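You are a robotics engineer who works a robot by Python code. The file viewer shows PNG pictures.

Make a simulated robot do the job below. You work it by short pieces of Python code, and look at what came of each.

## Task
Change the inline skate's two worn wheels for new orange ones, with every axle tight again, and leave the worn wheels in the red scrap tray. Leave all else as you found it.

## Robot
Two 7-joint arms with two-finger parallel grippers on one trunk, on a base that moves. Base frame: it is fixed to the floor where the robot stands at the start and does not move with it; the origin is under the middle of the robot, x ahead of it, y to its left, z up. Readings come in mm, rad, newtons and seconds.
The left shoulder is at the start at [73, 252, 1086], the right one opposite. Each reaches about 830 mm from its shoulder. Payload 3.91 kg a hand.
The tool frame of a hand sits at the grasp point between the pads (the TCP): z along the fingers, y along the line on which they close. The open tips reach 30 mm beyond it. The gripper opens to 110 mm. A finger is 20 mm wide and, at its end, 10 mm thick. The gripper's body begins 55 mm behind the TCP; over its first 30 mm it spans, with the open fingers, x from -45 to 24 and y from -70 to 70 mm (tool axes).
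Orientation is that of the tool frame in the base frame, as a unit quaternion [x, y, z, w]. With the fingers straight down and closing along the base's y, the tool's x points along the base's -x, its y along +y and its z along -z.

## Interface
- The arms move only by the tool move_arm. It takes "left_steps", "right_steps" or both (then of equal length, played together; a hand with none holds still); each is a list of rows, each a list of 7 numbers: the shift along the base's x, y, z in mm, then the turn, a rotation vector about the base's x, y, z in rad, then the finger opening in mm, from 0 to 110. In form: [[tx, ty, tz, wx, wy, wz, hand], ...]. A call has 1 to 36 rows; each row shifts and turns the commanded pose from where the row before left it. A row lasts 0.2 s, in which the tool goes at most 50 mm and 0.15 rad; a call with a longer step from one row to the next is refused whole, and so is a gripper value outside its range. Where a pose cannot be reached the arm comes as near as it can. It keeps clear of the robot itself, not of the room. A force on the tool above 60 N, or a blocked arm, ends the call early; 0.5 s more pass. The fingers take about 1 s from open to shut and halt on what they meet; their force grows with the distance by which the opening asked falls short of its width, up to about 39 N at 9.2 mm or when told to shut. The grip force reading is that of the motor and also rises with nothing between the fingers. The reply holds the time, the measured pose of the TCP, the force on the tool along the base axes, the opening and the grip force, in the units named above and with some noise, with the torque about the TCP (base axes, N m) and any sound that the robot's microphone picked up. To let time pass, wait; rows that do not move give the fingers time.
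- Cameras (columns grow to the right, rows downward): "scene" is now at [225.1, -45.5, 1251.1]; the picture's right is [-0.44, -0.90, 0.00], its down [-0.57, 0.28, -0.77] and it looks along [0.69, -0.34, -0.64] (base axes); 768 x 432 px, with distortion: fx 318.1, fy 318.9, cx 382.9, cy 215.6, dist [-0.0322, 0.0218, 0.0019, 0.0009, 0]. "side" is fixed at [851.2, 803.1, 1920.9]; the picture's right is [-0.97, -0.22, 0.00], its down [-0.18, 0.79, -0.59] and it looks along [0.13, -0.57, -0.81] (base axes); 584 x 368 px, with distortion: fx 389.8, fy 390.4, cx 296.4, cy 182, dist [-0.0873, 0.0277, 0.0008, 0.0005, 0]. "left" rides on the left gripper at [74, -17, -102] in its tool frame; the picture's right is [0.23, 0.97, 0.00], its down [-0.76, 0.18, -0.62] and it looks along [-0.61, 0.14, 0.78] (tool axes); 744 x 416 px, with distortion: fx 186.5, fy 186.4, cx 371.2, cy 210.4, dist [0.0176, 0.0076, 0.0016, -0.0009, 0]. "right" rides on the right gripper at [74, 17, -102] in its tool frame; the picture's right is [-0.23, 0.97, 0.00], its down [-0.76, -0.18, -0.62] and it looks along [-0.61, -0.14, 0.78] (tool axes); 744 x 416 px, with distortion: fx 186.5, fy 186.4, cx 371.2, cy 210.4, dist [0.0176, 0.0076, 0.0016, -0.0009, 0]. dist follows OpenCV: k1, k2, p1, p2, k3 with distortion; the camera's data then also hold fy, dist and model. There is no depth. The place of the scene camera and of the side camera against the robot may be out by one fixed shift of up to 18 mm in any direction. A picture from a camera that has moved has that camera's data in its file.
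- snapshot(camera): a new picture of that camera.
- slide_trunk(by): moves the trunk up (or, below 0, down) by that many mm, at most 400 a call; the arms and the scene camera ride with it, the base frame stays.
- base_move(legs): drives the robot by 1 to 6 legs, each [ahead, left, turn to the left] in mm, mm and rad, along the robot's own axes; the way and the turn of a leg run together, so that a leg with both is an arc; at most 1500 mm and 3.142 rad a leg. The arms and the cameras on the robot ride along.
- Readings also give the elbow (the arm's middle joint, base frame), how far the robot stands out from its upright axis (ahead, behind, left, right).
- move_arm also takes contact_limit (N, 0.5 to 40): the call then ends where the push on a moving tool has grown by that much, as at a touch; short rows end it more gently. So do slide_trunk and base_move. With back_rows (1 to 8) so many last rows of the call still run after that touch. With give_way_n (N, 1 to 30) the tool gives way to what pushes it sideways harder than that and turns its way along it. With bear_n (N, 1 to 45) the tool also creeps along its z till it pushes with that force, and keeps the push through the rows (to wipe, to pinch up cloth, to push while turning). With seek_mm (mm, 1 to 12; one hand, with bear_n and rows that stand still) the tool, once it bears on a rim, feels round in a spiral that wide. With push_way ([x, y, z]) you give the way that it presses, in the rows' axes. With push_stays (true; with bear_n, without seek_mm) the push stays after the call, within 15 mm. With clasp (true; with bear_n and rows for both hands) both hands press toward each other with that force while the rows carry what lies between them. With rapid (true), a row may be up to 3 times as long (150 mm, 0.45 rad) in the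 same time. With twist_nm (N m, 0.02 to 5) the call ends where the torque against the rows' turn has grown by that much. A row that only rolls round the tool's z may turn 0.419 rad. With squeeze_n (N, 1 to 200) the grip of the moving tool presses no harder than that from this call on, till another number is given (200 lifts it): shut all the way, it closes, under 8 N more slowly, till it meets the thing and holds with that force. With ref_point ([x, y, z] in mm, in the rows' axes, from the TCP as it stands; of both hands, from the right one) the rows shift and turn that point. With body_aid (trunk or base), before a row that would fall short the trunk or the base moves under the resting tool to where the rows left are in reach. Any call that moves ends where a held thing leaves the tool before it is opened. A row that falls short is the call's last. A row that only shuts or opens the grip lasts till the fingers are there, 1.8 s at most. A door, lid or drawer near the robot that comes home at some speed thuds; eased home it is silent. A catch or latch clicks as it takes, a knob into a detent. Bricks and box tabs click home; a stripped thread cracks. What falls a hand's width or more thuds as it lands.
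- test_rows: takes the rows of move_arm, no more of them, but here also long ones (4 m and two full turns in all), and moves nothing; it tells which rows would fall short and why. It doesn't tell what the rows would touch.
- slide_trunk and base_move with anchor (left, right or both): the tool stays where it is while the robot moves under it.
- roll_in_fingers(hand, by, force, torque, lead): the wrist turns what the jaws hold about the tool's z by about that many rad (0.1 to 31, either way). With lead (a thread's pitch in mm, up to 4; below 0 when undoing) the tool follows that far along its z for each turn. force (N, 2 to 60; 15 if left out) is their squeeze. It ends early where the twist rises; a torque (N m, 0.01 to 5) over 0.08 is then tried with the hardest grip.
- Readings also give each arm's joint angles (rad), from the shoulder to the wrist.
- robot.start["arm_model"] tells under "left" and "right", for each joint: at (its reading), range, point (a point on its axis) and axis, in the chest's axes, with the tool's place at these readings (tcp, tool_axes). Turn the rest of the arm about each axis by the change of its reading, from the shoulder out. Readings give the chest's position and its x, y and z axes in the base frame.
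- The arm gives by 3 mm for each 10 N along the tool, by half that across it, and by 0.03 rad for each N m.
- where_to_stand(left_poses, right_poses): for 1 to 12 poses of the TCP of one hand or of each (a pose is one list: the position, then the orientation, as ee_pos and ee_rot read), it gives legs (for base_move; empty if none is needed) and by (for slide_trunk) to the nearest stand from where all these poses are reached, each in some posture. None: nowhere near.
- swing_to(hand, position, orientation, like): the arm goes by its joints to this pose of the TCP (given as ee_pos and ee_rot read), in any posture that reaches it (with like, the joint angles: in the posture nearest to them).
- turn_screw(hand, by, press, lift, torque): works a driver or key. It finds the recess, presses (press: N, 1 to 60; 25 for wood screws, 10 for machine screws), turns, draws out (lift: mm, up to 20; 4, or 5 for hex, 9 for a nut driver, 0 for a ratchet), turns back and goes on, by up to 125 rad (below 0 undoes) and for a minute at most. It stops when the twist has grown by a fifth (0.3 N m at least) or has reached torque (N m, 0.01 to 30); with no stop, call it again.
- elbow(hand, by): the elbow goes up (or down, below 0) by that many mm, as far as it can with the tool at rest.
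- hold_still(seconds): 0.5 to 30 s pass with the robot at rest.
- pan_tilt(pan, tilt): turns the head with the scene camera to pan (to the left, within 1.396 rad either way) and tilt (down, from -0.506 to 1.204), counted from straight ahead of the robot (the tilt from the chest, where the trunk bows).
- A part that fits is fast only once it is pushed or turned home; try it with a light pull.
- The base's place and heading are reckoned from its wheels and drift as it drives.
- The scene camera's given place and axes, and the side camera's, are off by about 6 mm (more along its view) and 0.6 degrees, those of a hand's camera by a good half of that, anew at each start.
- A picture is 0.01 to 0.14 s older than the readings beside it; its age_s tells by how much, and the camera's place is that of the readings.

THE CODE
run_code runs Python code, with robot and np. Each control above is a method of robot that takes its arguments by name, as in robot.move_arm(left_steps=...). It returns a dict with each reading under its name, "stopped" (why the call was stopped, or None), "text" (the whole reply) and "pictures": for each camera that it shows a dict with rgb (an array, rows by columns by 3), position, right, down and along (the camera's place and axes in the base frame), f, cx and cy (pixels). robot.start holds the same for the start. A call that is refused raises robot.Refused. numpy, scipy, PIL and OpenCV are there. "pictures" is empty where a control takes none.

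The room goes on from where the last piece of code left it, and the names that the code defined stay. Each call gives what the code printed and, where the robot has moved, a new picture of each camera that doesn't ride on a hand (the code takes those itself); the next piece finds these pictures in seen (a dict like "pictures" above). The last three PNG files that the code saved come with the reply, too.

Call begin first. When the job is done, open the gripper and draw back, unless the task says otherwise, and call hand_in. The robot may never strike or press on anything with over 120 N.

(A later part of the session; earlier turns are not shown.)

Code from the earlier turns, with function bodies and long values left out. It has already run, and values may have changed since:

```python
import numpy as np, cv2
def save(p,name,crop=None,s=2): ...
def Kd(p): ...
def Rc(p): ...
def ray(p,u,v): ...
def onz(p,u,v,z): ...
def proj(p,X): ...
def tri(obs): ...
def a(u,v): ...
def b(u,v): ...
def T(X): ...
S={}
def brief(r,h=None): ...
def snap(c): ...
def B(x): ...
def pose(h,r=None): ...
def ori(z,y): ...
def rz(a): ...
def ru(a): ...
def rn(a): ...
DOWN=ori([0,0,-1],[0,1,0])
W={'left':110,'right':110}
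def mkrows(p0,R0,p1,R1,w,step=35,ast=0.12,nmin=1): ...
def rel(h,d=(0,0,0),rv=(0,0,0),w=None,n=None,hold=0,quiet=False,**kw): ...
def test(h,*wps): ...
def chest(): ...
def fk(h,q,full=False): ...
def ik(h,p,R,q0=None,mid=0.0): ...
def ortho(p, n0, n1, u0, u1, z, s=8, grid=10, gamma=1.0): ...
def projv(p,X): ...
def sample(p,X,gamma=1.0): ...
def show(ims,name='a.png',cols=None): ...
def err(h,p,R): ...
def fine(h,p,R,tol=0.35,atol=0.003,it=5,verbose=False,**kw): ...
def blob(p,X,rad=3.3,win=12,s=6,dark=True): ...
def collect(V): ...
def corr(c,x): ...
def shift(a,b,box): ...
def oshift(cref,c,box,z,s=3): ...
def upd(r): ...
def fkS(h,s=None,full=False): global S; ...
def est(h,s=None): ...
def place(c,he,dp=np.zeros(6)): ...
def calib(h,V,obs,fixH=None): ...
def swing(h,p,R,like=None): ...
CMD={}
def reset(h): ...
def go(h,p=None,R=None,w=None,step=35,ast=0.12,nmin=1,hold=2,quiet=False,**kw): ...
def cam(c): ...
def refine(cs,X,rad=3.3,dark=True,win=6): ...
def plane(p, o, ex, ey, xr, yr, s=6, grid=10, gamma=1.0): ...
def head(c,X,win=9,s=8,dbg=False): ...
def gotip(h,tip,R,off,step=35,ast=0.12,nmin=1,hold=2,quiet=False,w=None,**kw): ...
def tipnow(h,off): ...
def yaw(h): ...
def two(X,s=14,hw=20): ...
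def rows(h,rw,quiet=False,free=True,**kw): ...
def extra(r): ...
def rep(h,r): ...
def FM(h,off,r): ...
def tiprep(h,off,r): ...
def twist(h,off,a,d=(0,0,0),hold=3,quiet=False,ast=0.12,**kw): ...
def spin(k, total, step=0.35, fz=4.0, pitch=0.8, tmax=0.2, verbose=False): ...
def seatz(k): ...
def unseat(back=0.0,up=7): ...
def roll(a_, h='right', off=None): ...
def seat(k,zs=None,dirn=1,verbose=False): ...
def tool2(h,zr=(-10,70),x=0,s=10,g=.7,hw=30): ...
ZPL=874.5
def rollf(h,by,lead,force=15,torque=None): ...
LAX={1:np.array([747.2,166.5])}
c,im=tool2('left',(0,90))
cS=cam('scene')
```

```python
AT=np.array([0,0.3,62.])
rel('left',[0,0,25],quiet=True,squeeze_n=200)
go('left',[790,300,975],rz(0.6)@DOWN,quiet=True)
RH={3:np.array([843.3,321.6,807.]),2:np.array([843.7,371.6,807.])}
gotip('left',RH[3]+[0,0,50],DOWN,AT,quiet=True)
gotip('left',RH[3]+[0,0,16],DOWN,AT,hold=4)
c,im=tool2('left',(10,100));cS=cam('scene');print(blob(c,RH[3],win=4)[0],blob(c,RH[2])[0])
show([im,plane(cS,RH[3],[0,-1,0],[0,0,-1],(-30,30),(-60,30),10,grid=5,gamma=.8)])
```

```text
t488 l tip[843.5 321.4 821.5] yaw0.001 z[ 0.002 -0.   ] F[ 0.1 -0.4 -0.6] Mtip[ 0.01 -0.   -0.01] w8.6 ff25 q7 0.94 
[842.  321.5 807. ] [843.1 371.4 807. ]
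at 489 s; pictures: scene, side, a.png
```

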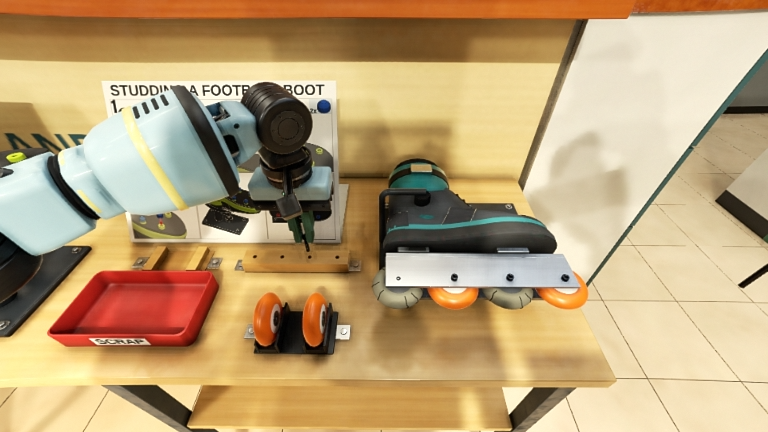

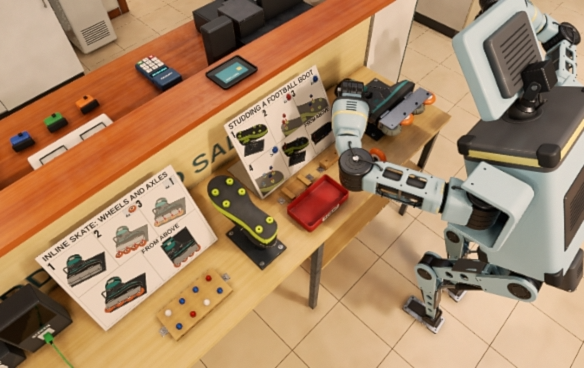

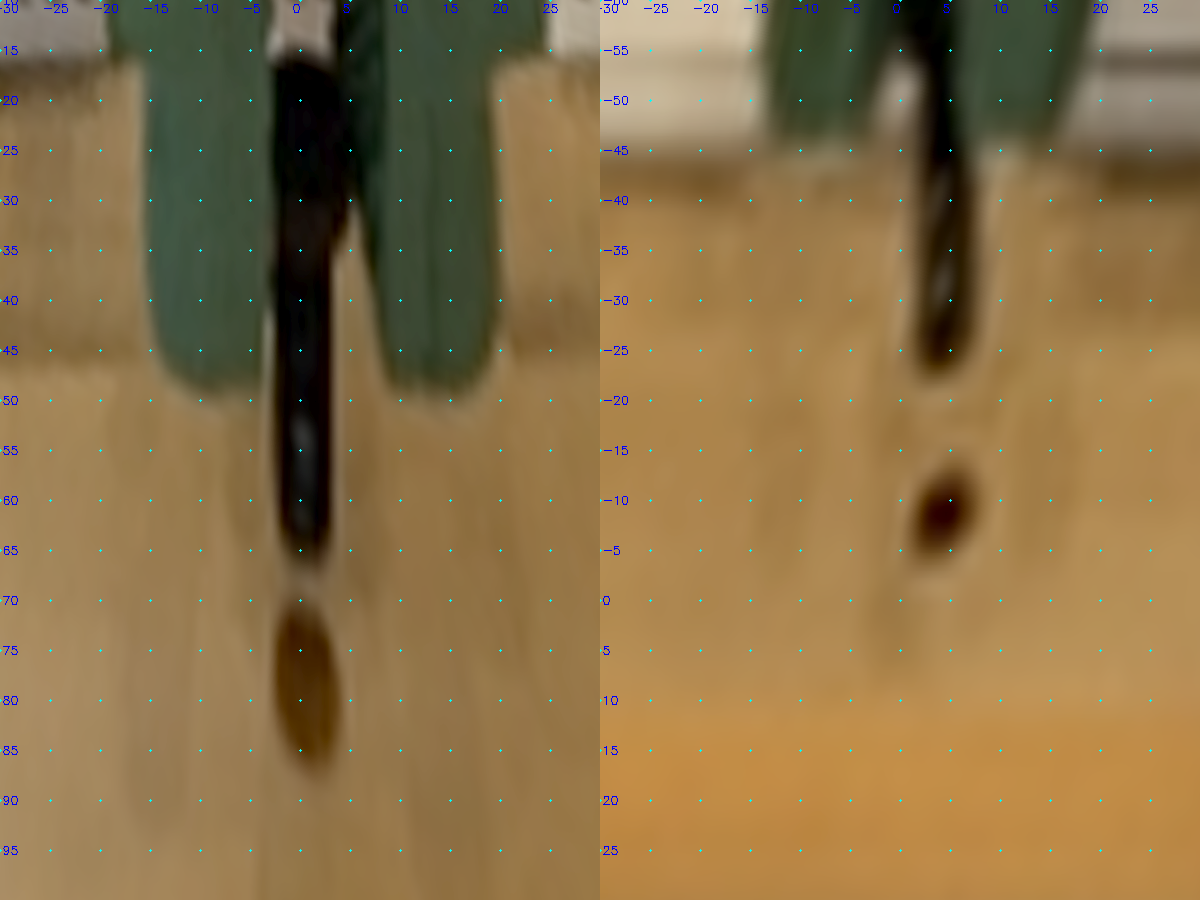

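```python
rel('left',[-0.4,0,-9],n=3,hold=1,quiet=True)
r=rel('left',[0,0,-34],n=24,contact_limit=3,quiet=True);tiprep('left',AT,r)
c,im=tool2('left',(10,100));cS=cam('scene')
show([im,plane(cS,RH[3],[0,-1,0],[0,0,-1],(-30,30),(-60,30),10,grid=5,gamma=.8)])
```

```text
t495 l tip[844.  322.7 782.7] yaw0.001 z[ 0.004 -0.001] F[0.3 0.1 0.8] Mtip[-0.02  0.02  0.01] w8.6 ff24 q7 0.93 stopped in row 24 (left hand): TOUCH
at 495 s; pictures: scene, side, a.png
```

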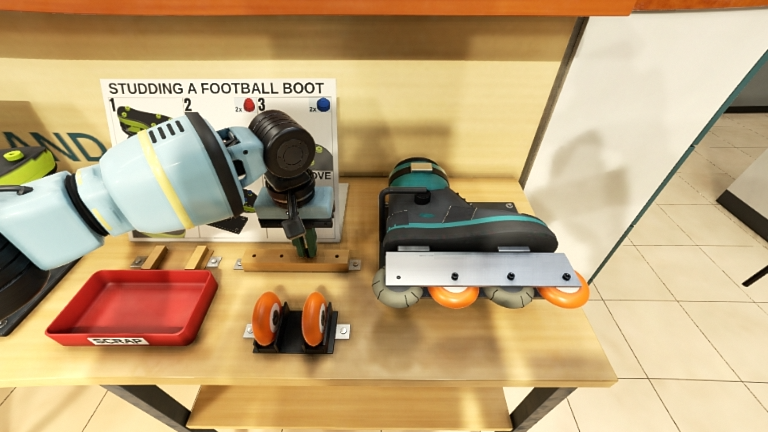

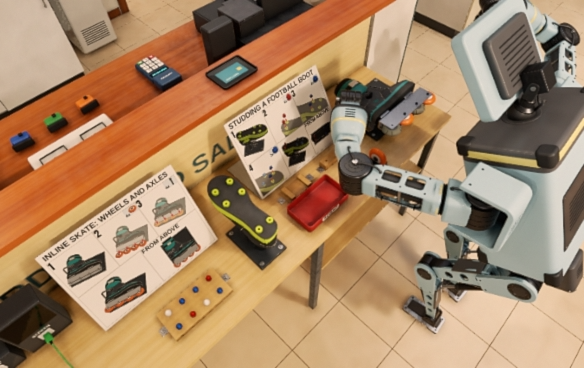

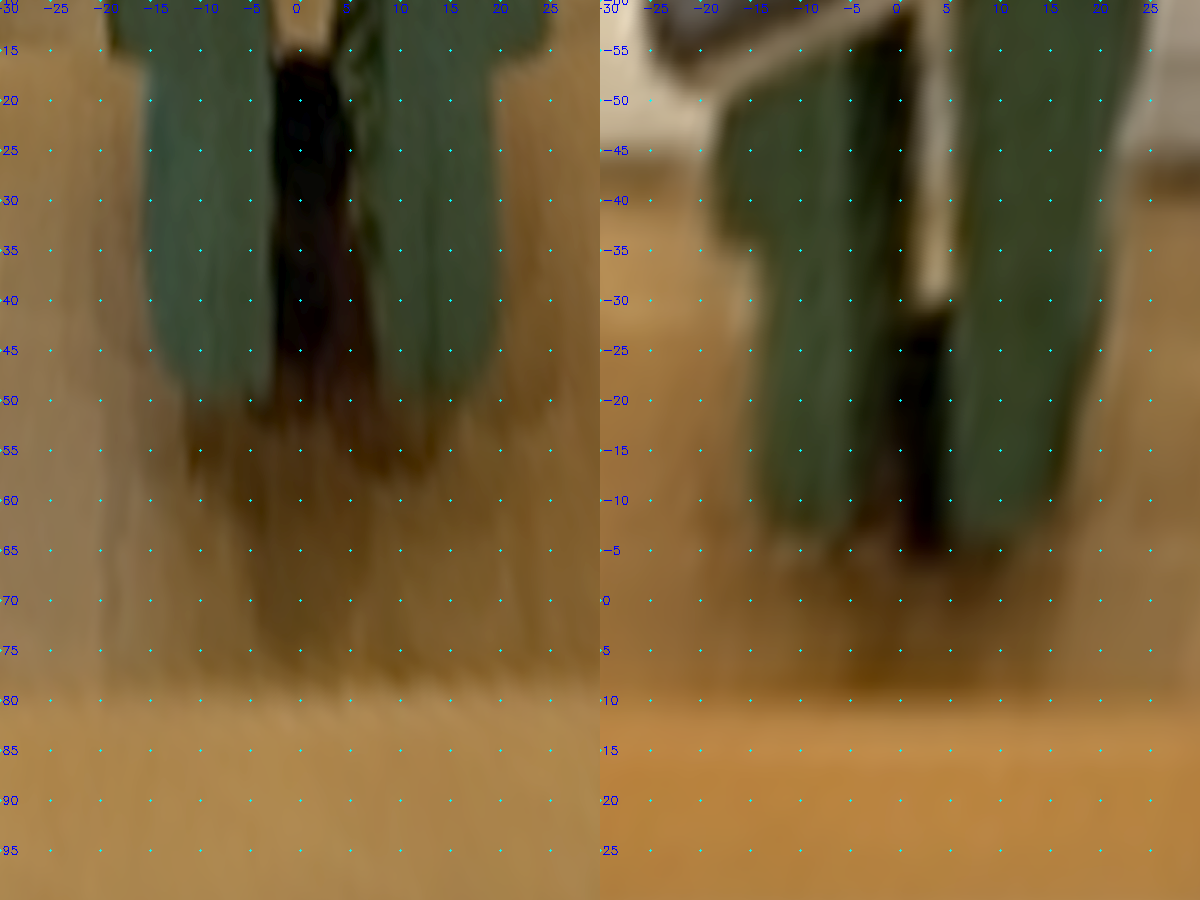

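```python
RACKPOSE={1:CMD['left'][0].copy()};print(RACKPOSE)
rel('left',w=24,hold=2);rel('left',[0,0,50],n=5,hold=3)
c=cam('left');show([ortho(c,815,875,290,400,818,10,gamma=.6)],'b.png')
go('right',[660,-280,1040],DOWN,quiet=True)
go('left',[800,300,975],DOWN,quiet=True);go('left',[746,100,960],DOWN,quiet=True)
LAX[3]=LAX[1]+[-0.8,-160]
go('left',[*LAX[3],930],DOWN,w=22,quiet=True);go('left',[*LAX[3],906],DOWN,step=3,contact_limit=3,hold=3)
c,im=tool2('left');show([im,ortho(c,725,770,-24,36,880,10,gamma=.5)]);print(T(S['left_elbow']))
```

```text
{1: array([843. , 321.3, 844.6])}
t496 l p[843.8 322.3 844.7] z[ 0.004 -0.001 -1.   ] y[-0.001  1.    -0.001] F[ 0.4 -0.2 -1. ] M[-0.05  0.   -0.03] w23.7 ff0.1 q[ 1.96  0.43 -1.49  1.36  1.43 -1.56  0.93] 
t498 l p[843.8 322.1 894.6] z[ 0.003 -0.002 -1.   ] y[-0.001  1.    -0.002] F[0.1 0.2 0.1] M[ 0.02  0.01 -0.01] w23.7 ff0.0 q[ 2.02  0.43 -1.44  1.38  1.47 -1.65  0.94] 
t504 l p[744.9  39.5 939.7] z[ 0.    -0.001 -1.   ] y[-0.001  1.    -0.001] F[-0.7  0.2 -0.1] M[ 0.03 -0.04 -0.01] w21.6 ff0.1 q[ 2.12 -0.26 -1.44  1.06  1.51 -1.69  1.32] left hand out of reach, approached as far as the arm can: row 3 (row 3: the arm would meet the robot's body; short by 3.0 mm and 0.0 rad)
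[ 637.9  326.5 1094.2]
at 504 s; pictures: scene, side, b.png, a.png
```

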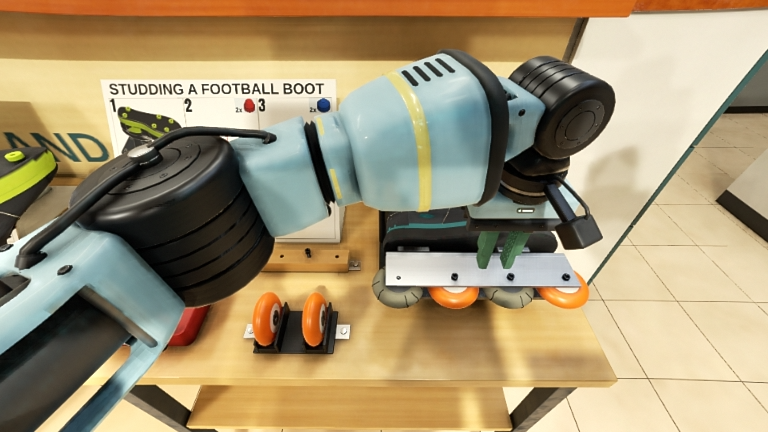

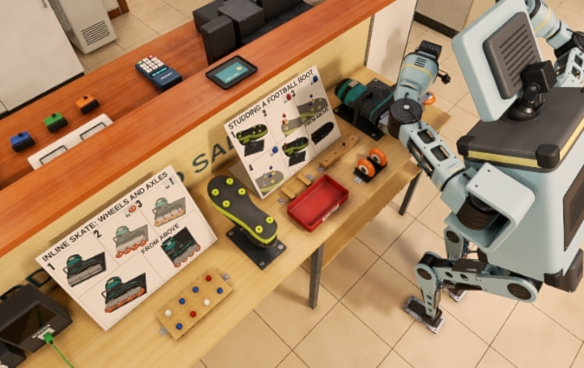

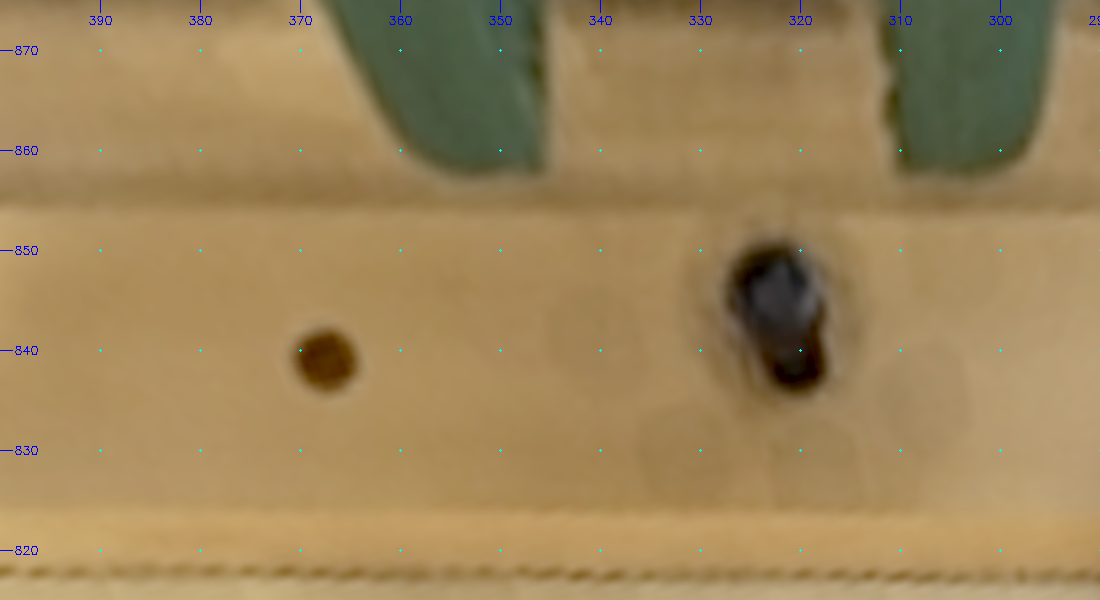

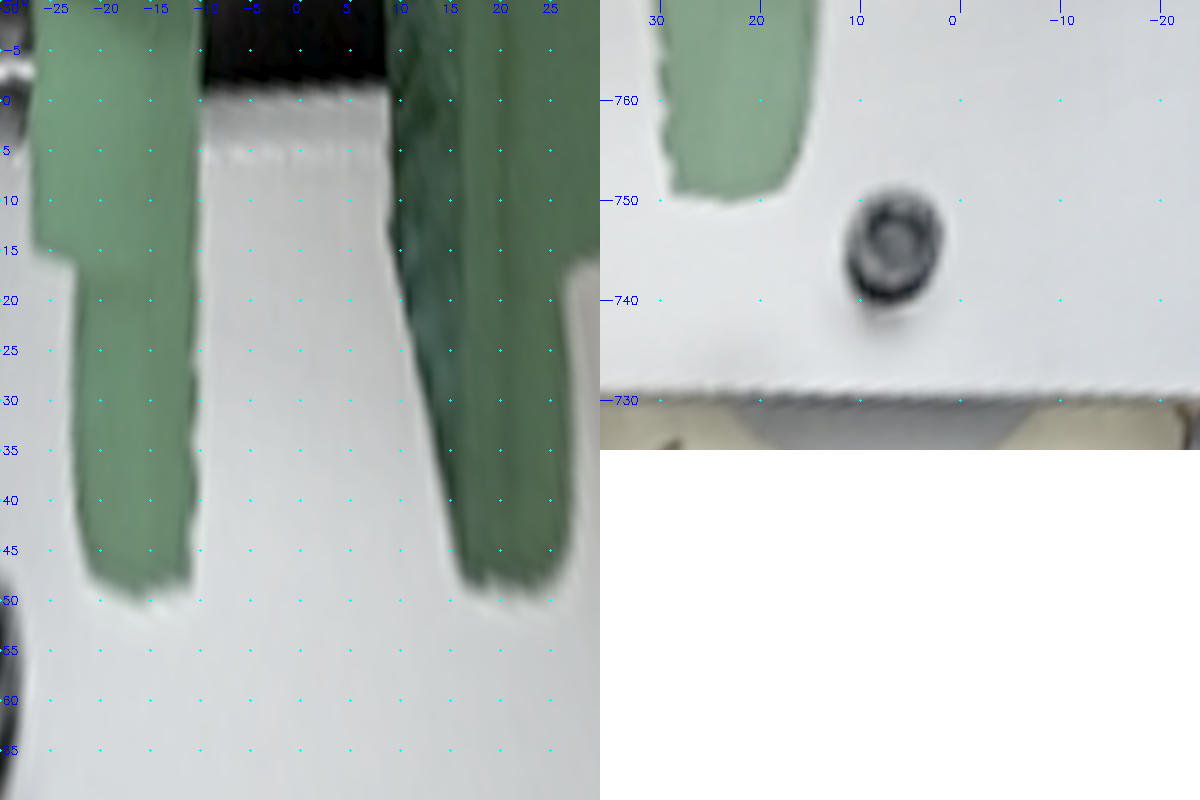

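```python
go('left',[735,200,980],DOWN,w=60,quiet=True)
go('right',[660,-200,1040],DOWN,quiet=True)
r=upd(robot.base_move(legs=[[0,-110,0]]));upd(robot.hold_still(seconds=2));print(extra(r),T([*S['robot x, y, heading'][:2],0]),S['robot x, y, heading'])
reset('left');reset('right')
V3=[]
for p,R in [([746,86,935],DOWN),([746,6,925],DOWN),([746,6,925],rz(-1.0)@DOWN),([746,6,925],rz(1.0)@DOWN),([800,20,955],DOWN)]:
    r=go('left',p,R,hold=5,quiet=True)
    if r['stopped'] or 'short' in r['text']: rep('left',r);break
    V3.append(cam('left'))
for u in(86.3,6.3,-73.7): print([np.round(head(c,[746,u,877.3])[:2],1).tolist() for c in V3])
show([ortho(c,725,770,-24,36,880,10,gamma=.5) for c in V3],cols=3)
```

```text
[253.7  75.8   0. ] [255.3, -70.1, -0.565]
[[746.3, 86.2], [745.5, 86.8], [746.0, 87.3], [746.1, 85.4], [744.5, 85.0]]
[[746.2, 5.3], [744.5, 6.3], [744.5, 7.6], [745.8, 5.4], [745.2, 4.8]]
[[745.2, -74.6], [744.0, -74.5], [743.6, -74.0], [744.2, -75.6], [744.5, -75.1]]
at 524 s; pictures: scene, side, a.png
```

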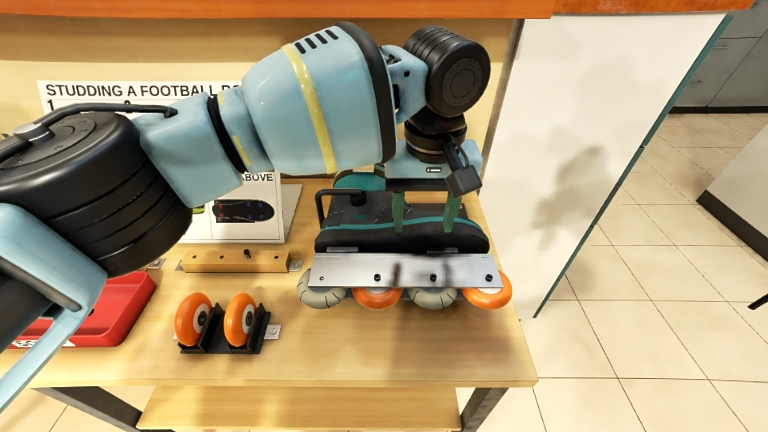

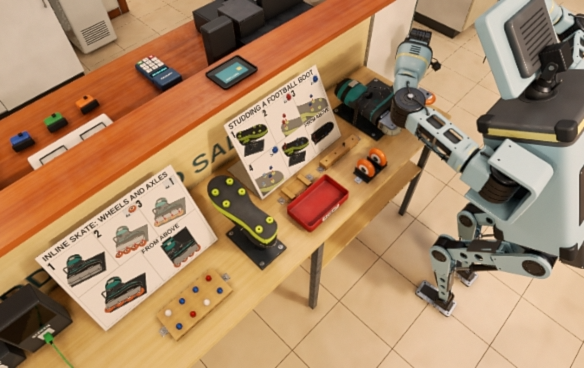

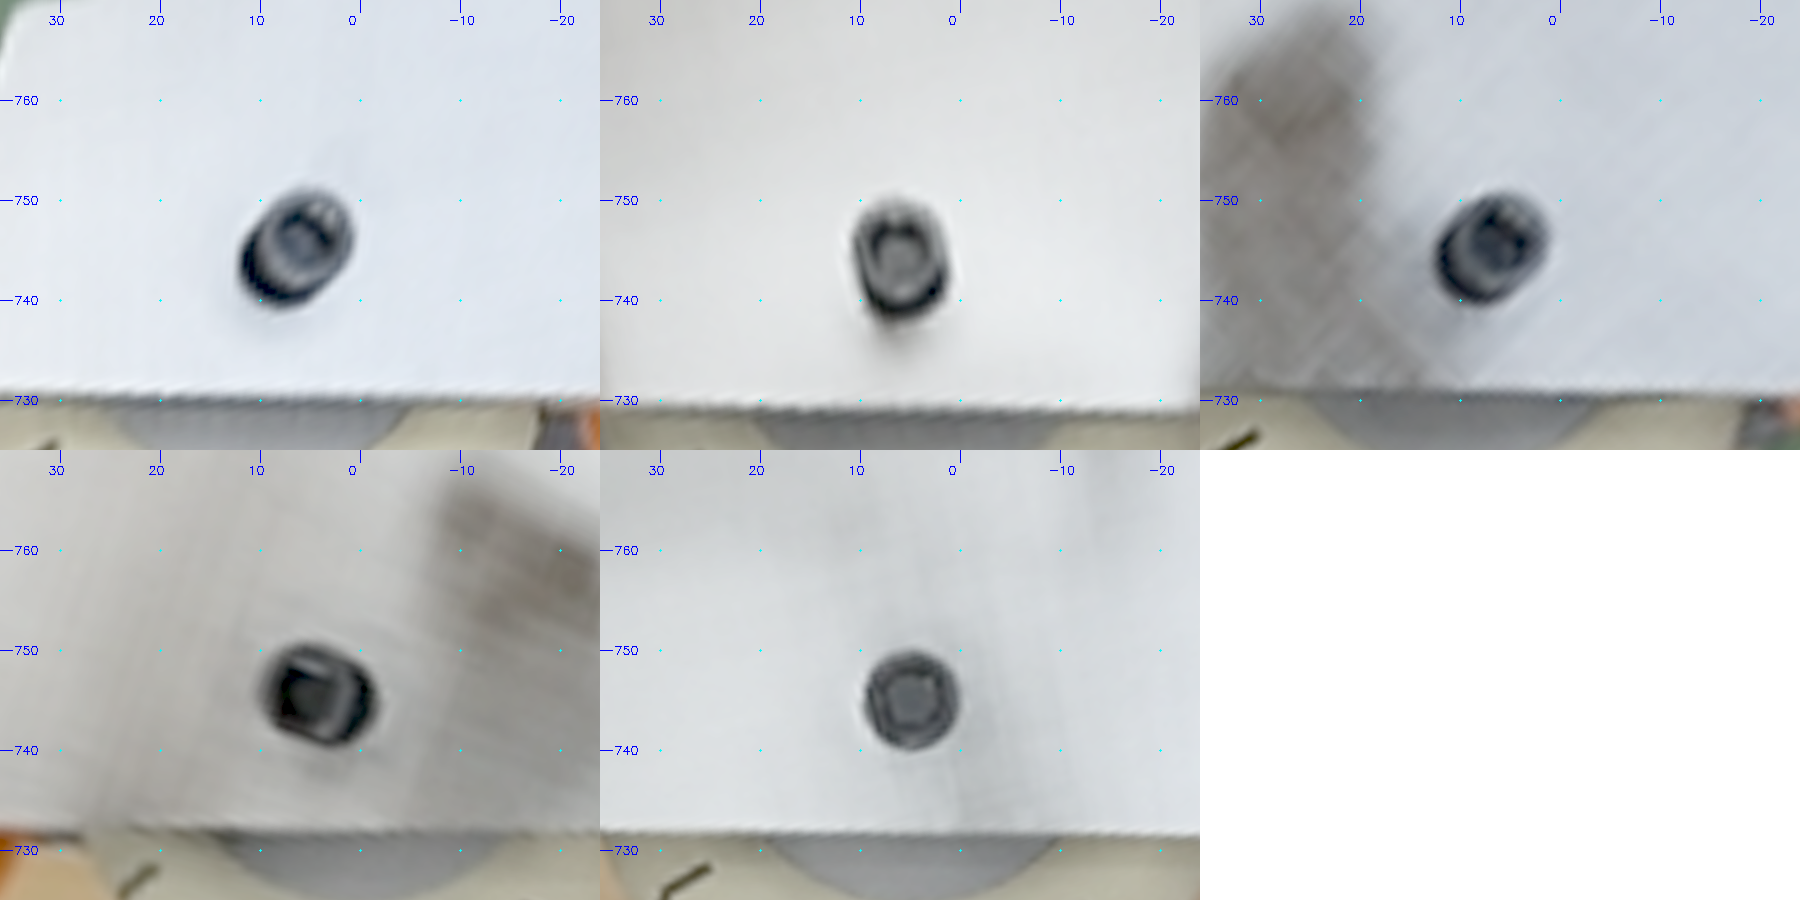

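```python
LAX={1:np.array([746.6,165.9]),2:np.array([746.0,85.9]),3:np.array([745.5,5.8]),4:np.array([744.9,-74.2])}
go('left',[*LAX[3],930],DOWN,w=20,quiet=True);r=go('left',[*LAX[3],906],DOWN,step=3,contact_limit=3,hold=3)
c,im0=tool2('left')
if not r['stopped']:
    r=rollf('left',-12,-0.8)
    c,im=tool2('left');show([im0,im]);print(T(S['left_elbow']))
```

```text
t528 l p[744.1   4.6 905.4] z[ 0.002  0.003 -1.   ] y[-0.003  1.     0.003] F[ 0.1  0.4 -0.6] M[0.01 0.03 0.  ] w19.6 ff0.1 q[ 2.08  0.01 -1.49  1.39  1.52 -1.65  1.39] 
t578 l p[746.1   3.9 907.1] z[-0.005 -0.001 -1.   ] y[ 0.523  0.852 -0.004] F[0.5 0.3 0.7] M[ 0.01 -0.    0.  ] w16.7 ff0.0 q[ 1.81 -0.07 -1.13  1.38  1.17 -1.94  0.76] fingers rolled: -12.008 / strokes: 5
   yaw -0.55
[643.9 278.6 998.9]
at 578 s; pictures: scene, side, a.png
```

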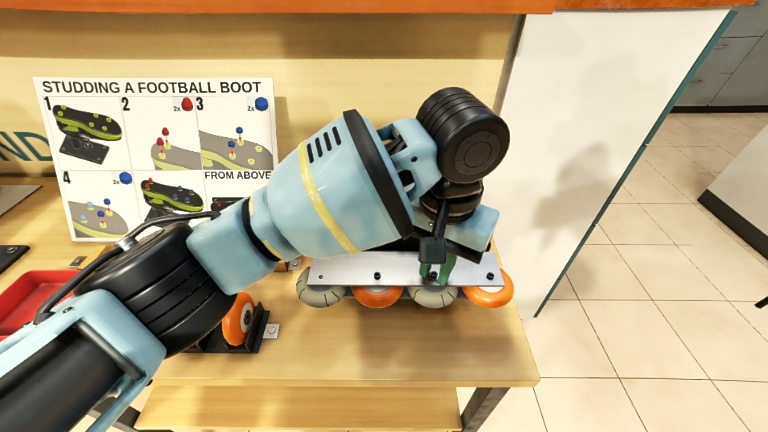

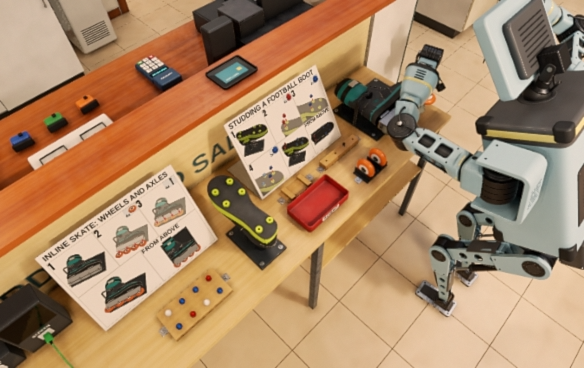

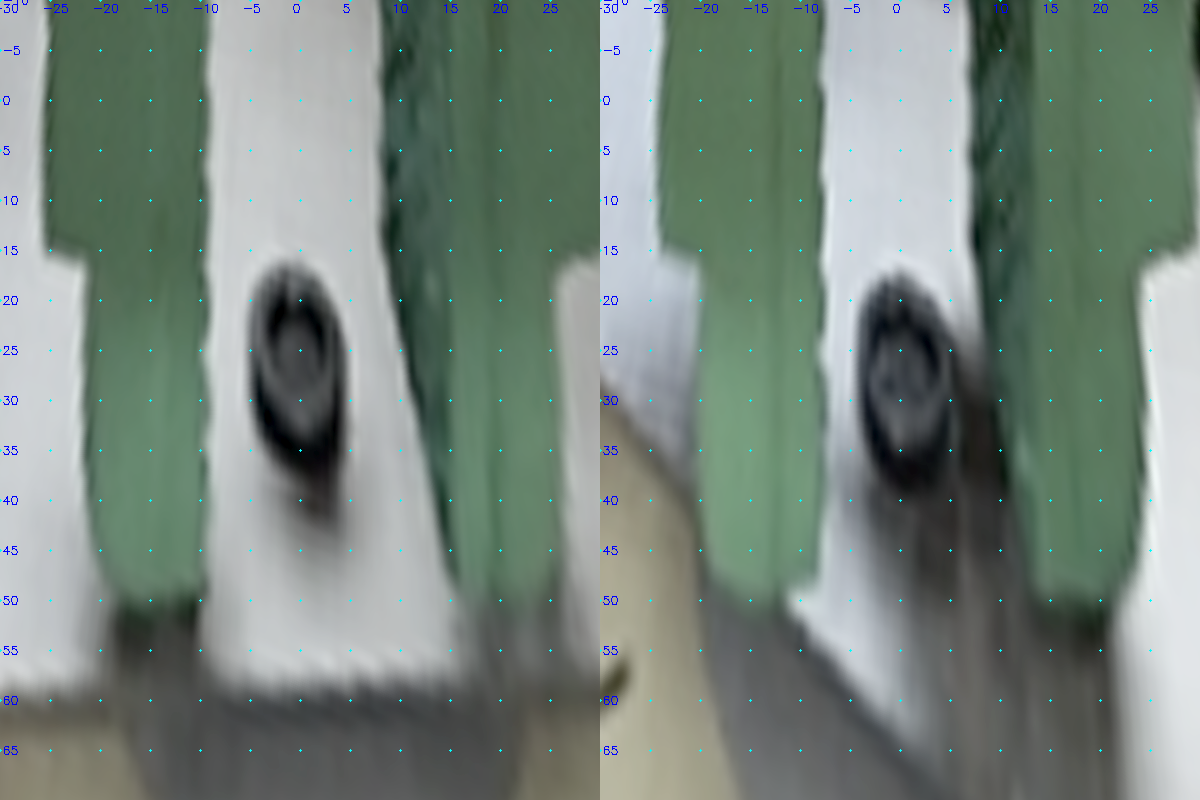

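```python
def elbow(h,by):
    r=upd(robot.elbow(hand=h,by=by));reset(h);print('elbow',T(r[h+'_elbow']),extra(r));return r
elbow('left',110)
go('left',[745.2,5.0,906.5],rz(yaw('left'))@DOWN,w=17,contact_limit=4)
r=rollf('left',-14,-0.8)
c,im=tool2('left');show([im]);print(T(S['left_elbow']))
```

```text
elbow [ 657.6  299.6 1106.4] 
t580 l p[745.7   5.  908.1] z[ 0.006 -0.    -1.   ] y[0.524 0.852 0.003] F[-0.9 -0.2 -0.3] M[ 0.03 -0.01 -0.03] w16.7 ff0.1 q[ 2.17  0.01 -1.62  1.39  1.64 -1.53  0.83] 
t620 l p[744.    3.6 915.3] z[ 0.007  0.008 -1.   ] y[-0.934  0.358 -0.004] F[-0.1  0.7 -0.5] M[ 0.    0.05 -0.02] w8.7 ff15.6 q[ 1.8  -0.08 -1.12  1.38  1.14 -1.96  2.51] fingers rolled: -11.17 / strokes: 5 / stopped: it has come off its thread and is still held
   yaw 1.205
[ 641.3  272.9 1004.9]
at 621 s; pictures: scene, side, a.png
```

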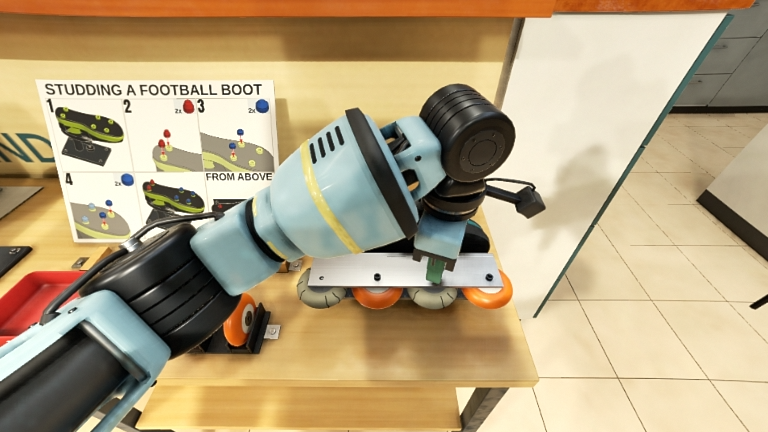

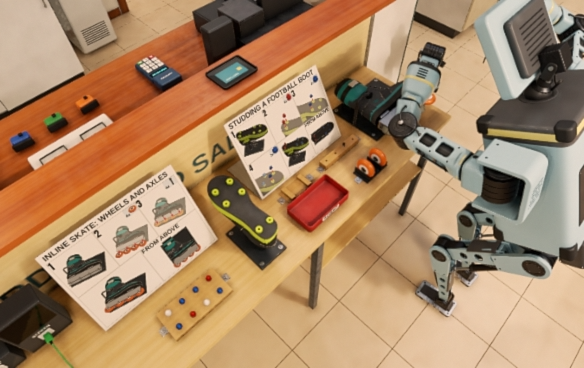

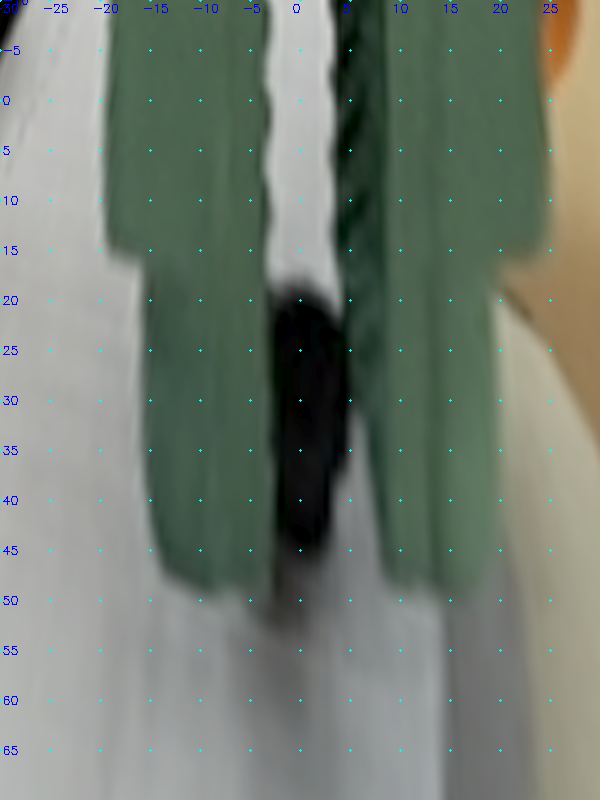

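```python
W['left']=0
rel('left',[0,0,-3],n=3,contact_limit=3)
rel('left',w=18,hold=2,quiet=True)
go('left',[745.0,4.8,907.5],rz(yaw('left'))@DOWN,step=2,contact_limit=4)
c,im0=tool2('left',(0,90))
rel('left',w=0,hold=3,squeeze_n=200)
for i in range(5):
    r=rel('left',[0,0,10],n=5,hold=1,contact_limit=6,quiet=i<4)
    if r['stopped']: rep('left',r);break
c,im=tool2('left',(0,90));show([im0,im])
```

```text
t622 l p[744.9   4.1 912.3] z[ 0.007  0.007 -1.   ] y[-0.934  0.356 -0.004] F[-0.5  0.4  1.5] M[-0.01  0.02 -0.02] w8.7 ff15.1 q[ 1.86 -0.06 -1.19  1.38  1.23 -1.9   2.54] 
t624 l p[746.3   5.  909.2] z[ 0.002 -0.    -1.   ] y[-0.935  0.356 -0.002] F[ 0.1  0.9 -0.1] M[ 0.01 -0.02  0.04] w17.7 ff0.0 q[ 1.91 -0.03 -1.28  1.38  1.32 -1.81  2.56] 
t625 l p[746.2   5.1 909.2] z[ 0.002 -0.001 -1.   ] y[-0.934  0.357 -0.002] F[-0.3  0.3  0.6] M[-0.01  0.02 -0.03] w8.4 ff39.0 q[ 1.91 -0.03 -1.28  1.38  1.32 -1.81  2.56] 
t626 l p[746.2   5.4 908.9] z[ 0.  0. -1.] y[-0.935  0.356 -0.   ] F[0.5 0.1 0. ] M[-0.01  0.   -0.02] w8.4 ff38.7 q[ 1.93 -0.02 -1.3   1.38  1.34 -1.8   2.56] stopped in row 3 (left hand): TOUCH
at 626 s; pictures: scene, side, a.png
```

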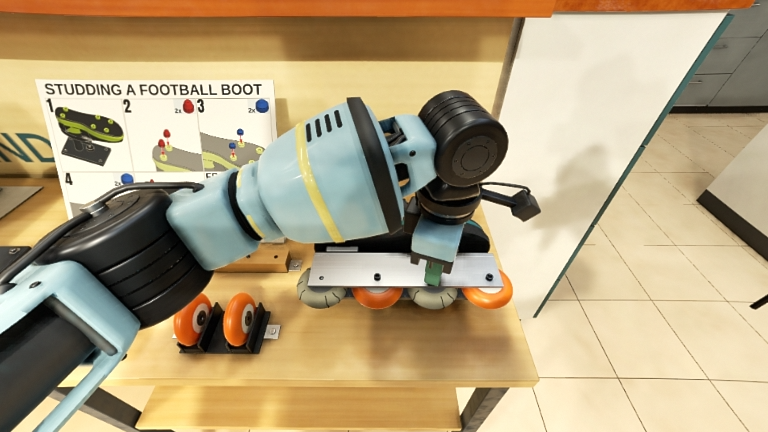

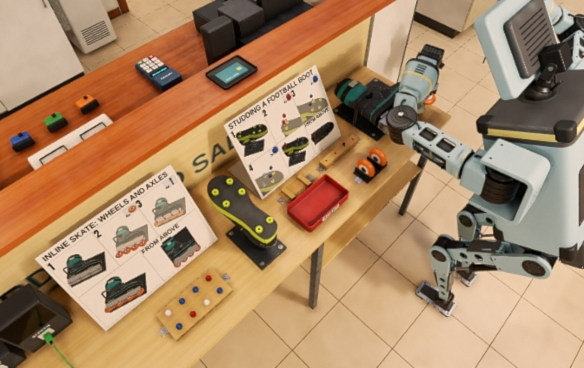

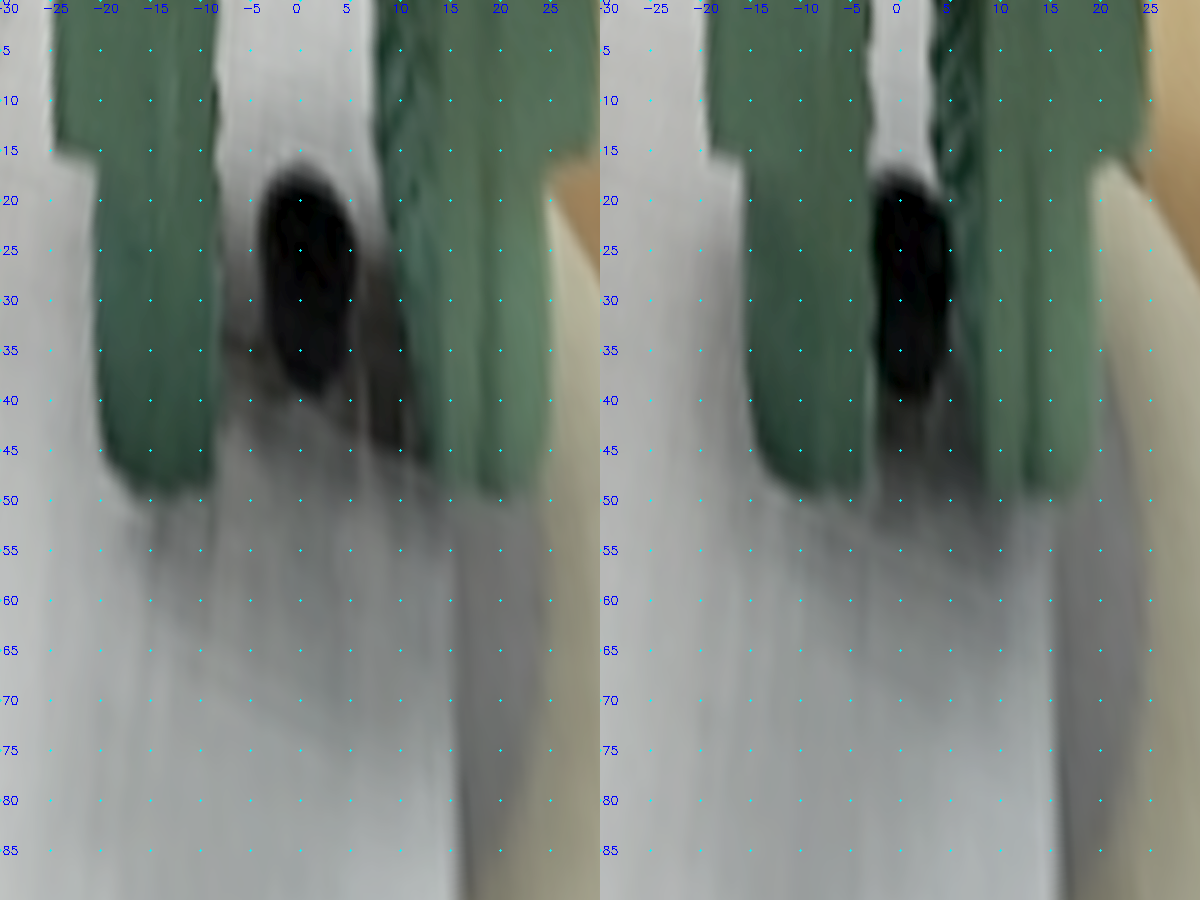

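```python
O3=np.zeros(3)
rel('left',w=18,hold=2,quiet=True)
go('left',[745.3,5.0,907.3],rz(-1.4)@DOWN,ast=0.14)
rel('left',w=0,hold=3)
r=twist('left',O3,2.4,[0,0,1.0]);
r=rel('left',[0,0,4],n=4,hold=1,contact_limit=5)
if not r['stopped']:
  for i in range(5):
    r=rel('left',[0,0,10],n=5,hold=1,contact_limit=6,quiet=i<4)
    if r['stopped']: rep('left',r);break
c,im=tool2('left',(0,90));show([im])
```

```text
t631 l p[746.   6. 907.] z[-0.004 -0.005 -1.   ] y[ 0.986  0.167 -0.005] F[0.2 0.4 0. ] M[-0.03  0.01 -0.03] w18.5 ff0.1 q[ 2.03  0.   -1.44  1.38  1.48 -1.68 -0.03] 
t633 l p[746.    5.9 907. ] z[-0.003 -0.004 -1.   ] y[ 0.986  0.169 -0.003] F[-0.1 -0.6  0.8] M[ 0.02 -0.02  0.01] w8.6 ff39.4 q[ 2.03  0.   -1.44  1.38  1.48 -1.68 -0.03] 
t637 l tip[745.3   4.9 907.4] yaw1.003 z[-0.002 -0.   ] F[ 0.8 -0.7  0.3] Mtip[ 0.01 -0.01  0.04] w8.6 ff39 q7 2.36 
t638 l p[745.9   5.  911. ] z[-0.001 -0.002 -1.   ] y[-0.842  0.539 -0.   ] F[ 0.4 -0.9  0.7] M[-0.01 -0.01  0.02] w8.6 ff38.2 q[ 1.96 -0.02 -1.34  1.38  1.38 -1.77  2.36] 
t646 l p[745.8   4.8 960.9] z[-0.001 -0.003 -1.   ] y[-0.842  0.54  -0.   ] F[ 0.4 -0.5 -0.4] M[-0.02 -0.02  0.02] w8.6 ff38.8 q[ 2.08 -0.02 -1.34  1.36  1.5  -1.79  2.37]
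at 646 s; pictures: scene, side, a.png
```

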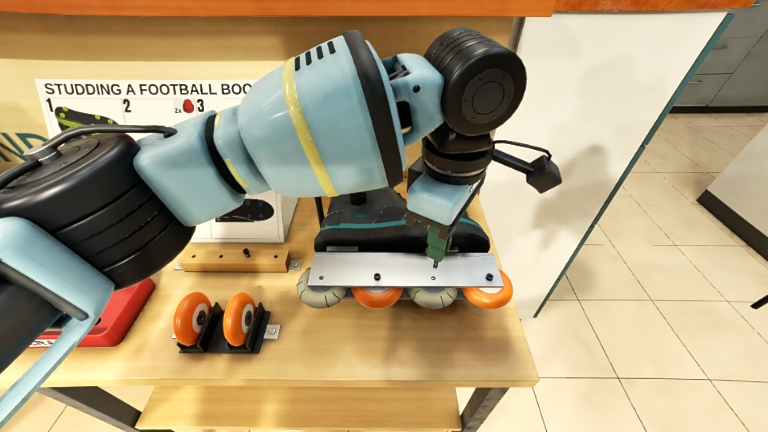

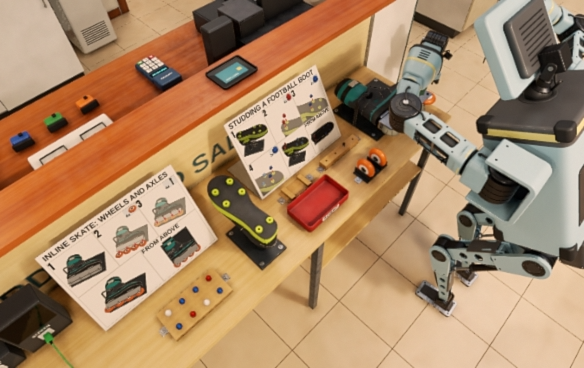

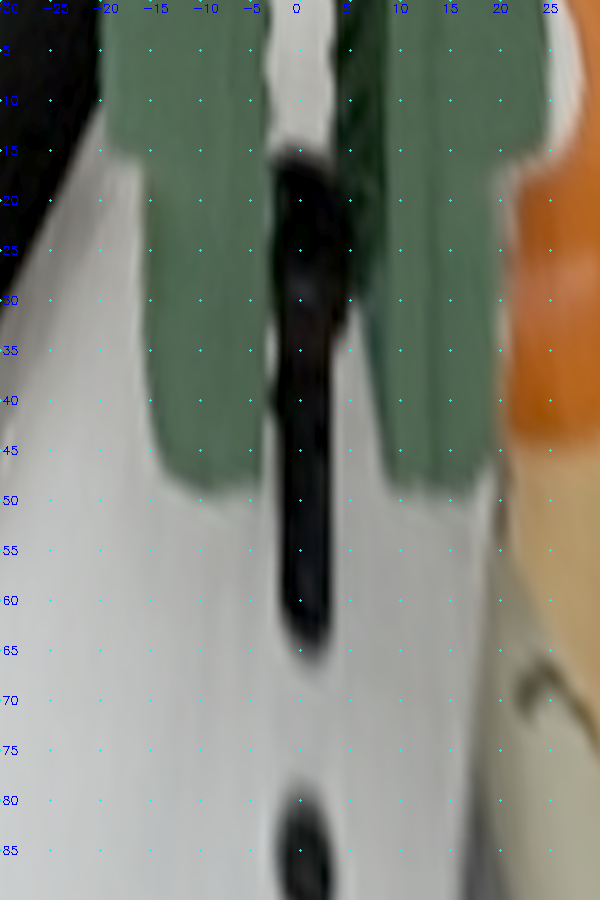

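```python
AT=np.array([0,0.4,61.3])
rel('left',[0,0,30],quiet=True)
go('left',[750,200,995],rz(0.4)@DOWN,quiet=True);go('left',[820,360,970],DOWN,quiet=True)
gotip('left',RH[2]+[0,0,40],DOWN,AT,quiet=True,hold=4)
c=cam('left');print(blob(c,RH[2],win=4),blob(c,RH[2]+[.3,50,0])[0],blob(c,RH[2]+[-.7,-100,0])[0])
gotip('left',RH[2]+[0,0,16],DOWN,AT,hold=4)
c,im=tool2('left',(10,100));print(blob(c,RH[2],win=4)[0],blob(c,RH[2]+[.3,50,0])[0],blob(c,RH[2]+[-.7,-100,0])[0])
show([im])
```

```text
(array([841.8, 370.9, 807. ]), array([367.6, 146.9]), 0.9812641739845276) [842.2 420.9 807. ] [841.1 271.  807. ]
t652 l tip[842.2 370.3 824.6] yaw-0.005 z[0.001 0.001] F[ 0.3  0.1 -0.2] Mtip[-0.05 -0.01 -0.01] w8.6 ff39 q7 0.67 
[841.8 369.  807. ] [842.2 419.  807. ] [841.2 269.  807. ]
at 652 s; pictures: scene, side, a.png
```

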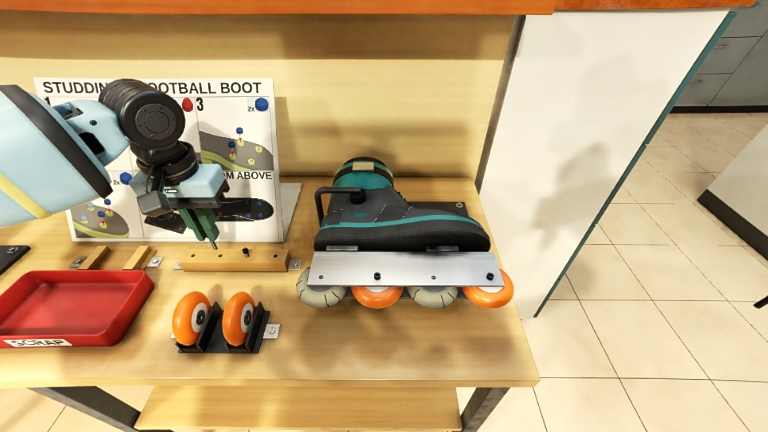

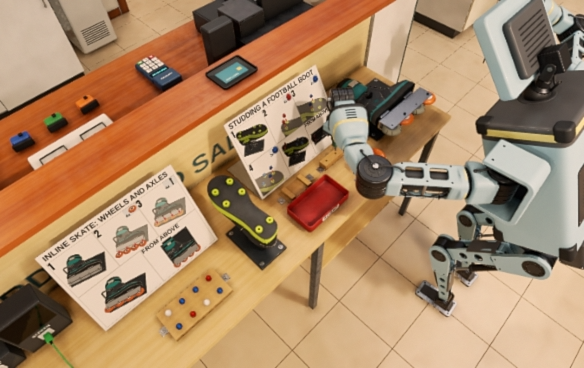

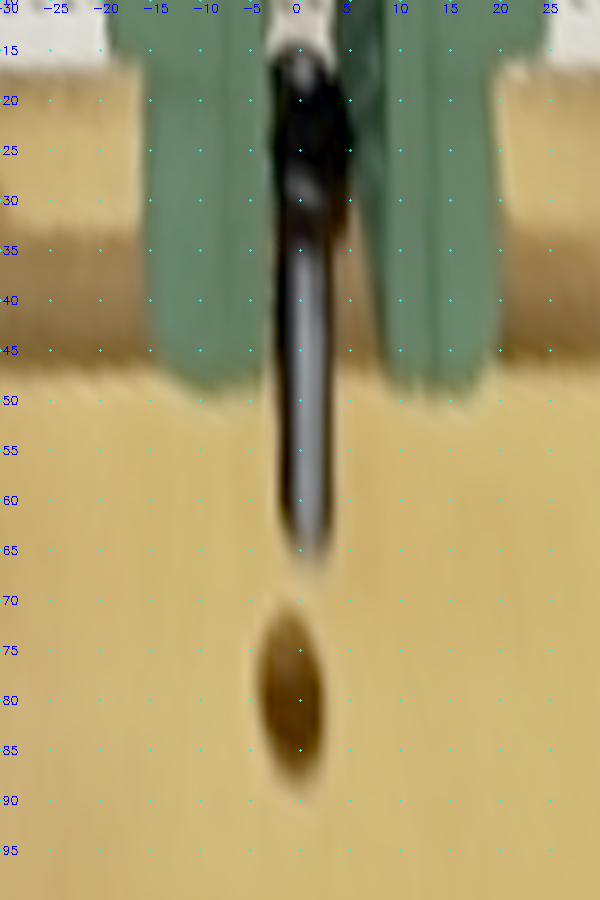

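```python
rel('left',[0,-1.4,-12],n=3,hold=1,quiet=True)
r=rel('left',[0,0,-34],n=24,contact_limit=3,quiet=True);tiprep('left',AT,r)
if tipnow('left',AT)[2]<787:
    RACKPOSE[3]=CMD['left'][0].copy();print(RACKPOSE)
    rel('left',w=24,hold=2,quiet=True);rel('left',[0,0,60],n=5,hold=3)
    c=cam('left');show([ortho(c,815,875,290,400,818,10,gamma=.6)],'b.png')
for uu in(166,6):
  for yw in(0,-0.35,-0.6):
    for up in(1,-1):
        RHZ=rz(yw)@ori([1,0,0],[0,0,up]);tc=np.array([746,uu,858.])-RHZ[:,2]*47
        best=None
        for q0 in([2.1,0.3,-1.55,1.3,1.6,-1.6,1.0],[1.0,0.5,-0.8,2.0,0.5,0,1.0],[1.0,0.5,-0.8,2.0,0.5,0,-1.0],[1.5,0.6,-1.2,2.0,0,-1,2.0],[1.5,0.6,-1.2,2.0,0,-1,-1.0]):
            qq,e=ik('left',tc,RHZ,q0,mid=2)
            if e<1: print(uu,yw,up,np.round(qq,2).tolist(),np.round(fk('left',qq,True)[2][3]));break
```

```text
t658 l tip[843.5 369.5 782.7] yaw-0.007 z[0.001 0.001] F[0.2 0.1 0.5] Mtip[-0.05  0.02  0.  ] w8.6 ff39 q7 0.66 stopped in row 22 (left hand): TOUCH
{1: array([843. , 321.3, 844.6]), 3: array([843.1, 369.4, 844.1])}
t661 l p[843.1 369.1 903.7] z[ 0.001  0.001 -1.   ] y[0.005 1.    0.001] F[ 0.6 -0.2  0. ] M[ 0.02 -0.01 -0.01] w23.6 ff0.0 q[ 2.02  0.76 -1.4   1.44  1.49 -1.67  0.67] 
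166 0 1 [0.85, 0.48, -1.2, 2.24, -1.02, -1.36, -0.3] [430. 458. 795.]
166 0 -1 [0.35, 0.12, -0.68, 2.24, -1.11, -0.79, 2.5] [284. 350. 753.]
166 -0.35 1 [1.15, 0.82, -1.45, 2.32, -0.87, -1.11, 0.0] [471. 550. 882.]
166 -0.35 -1 [0.22, 0.07, -0.34, 2.32, 0.01, -0.42, 1.53] [247. 343. 759.]
166 -0.6 1 [1.23, 0.98, -1.46, 2.28, -0.94, -0.75, 0.22] [461. 588. 924.]
166 -0.6 -1 [0.31, 0.28, -0.27, 2.28, 0.65, -0.44, 1.18] [280. 415. 764.]
6 0 1 [0.96, 0.01, -1.34, 1.84, -1.1, -1.48, -0.33] [467. 303. 784.]
6 0 -1 [0.77, -0.05, -1.18, 1.84, -1.23, -1.28, 2.72] [412. 284. 765.]
6 -0.35 1 [1.17, 0.29, -1.49, 2.04, -0.84, -1.28, -0.2] [520. 394. 822.]
6 -0.35 -1 [0.5, -0.0, -0.86, 2.04, -0.92, -0.66, 2.35] [332. 305. 751.]
6 -0.6 1 [1.32, 0.46, -1.56, 2.1, -0.75, -1.02, -0.06] [543. 448. 862.]
6 -0.6 -1 [0.46, 0.02, -0.67, 2.1, -0.17, -0.46, 1.69] [323. 318. 750.]
at 661 s; pictures: scene, side, b.png
```

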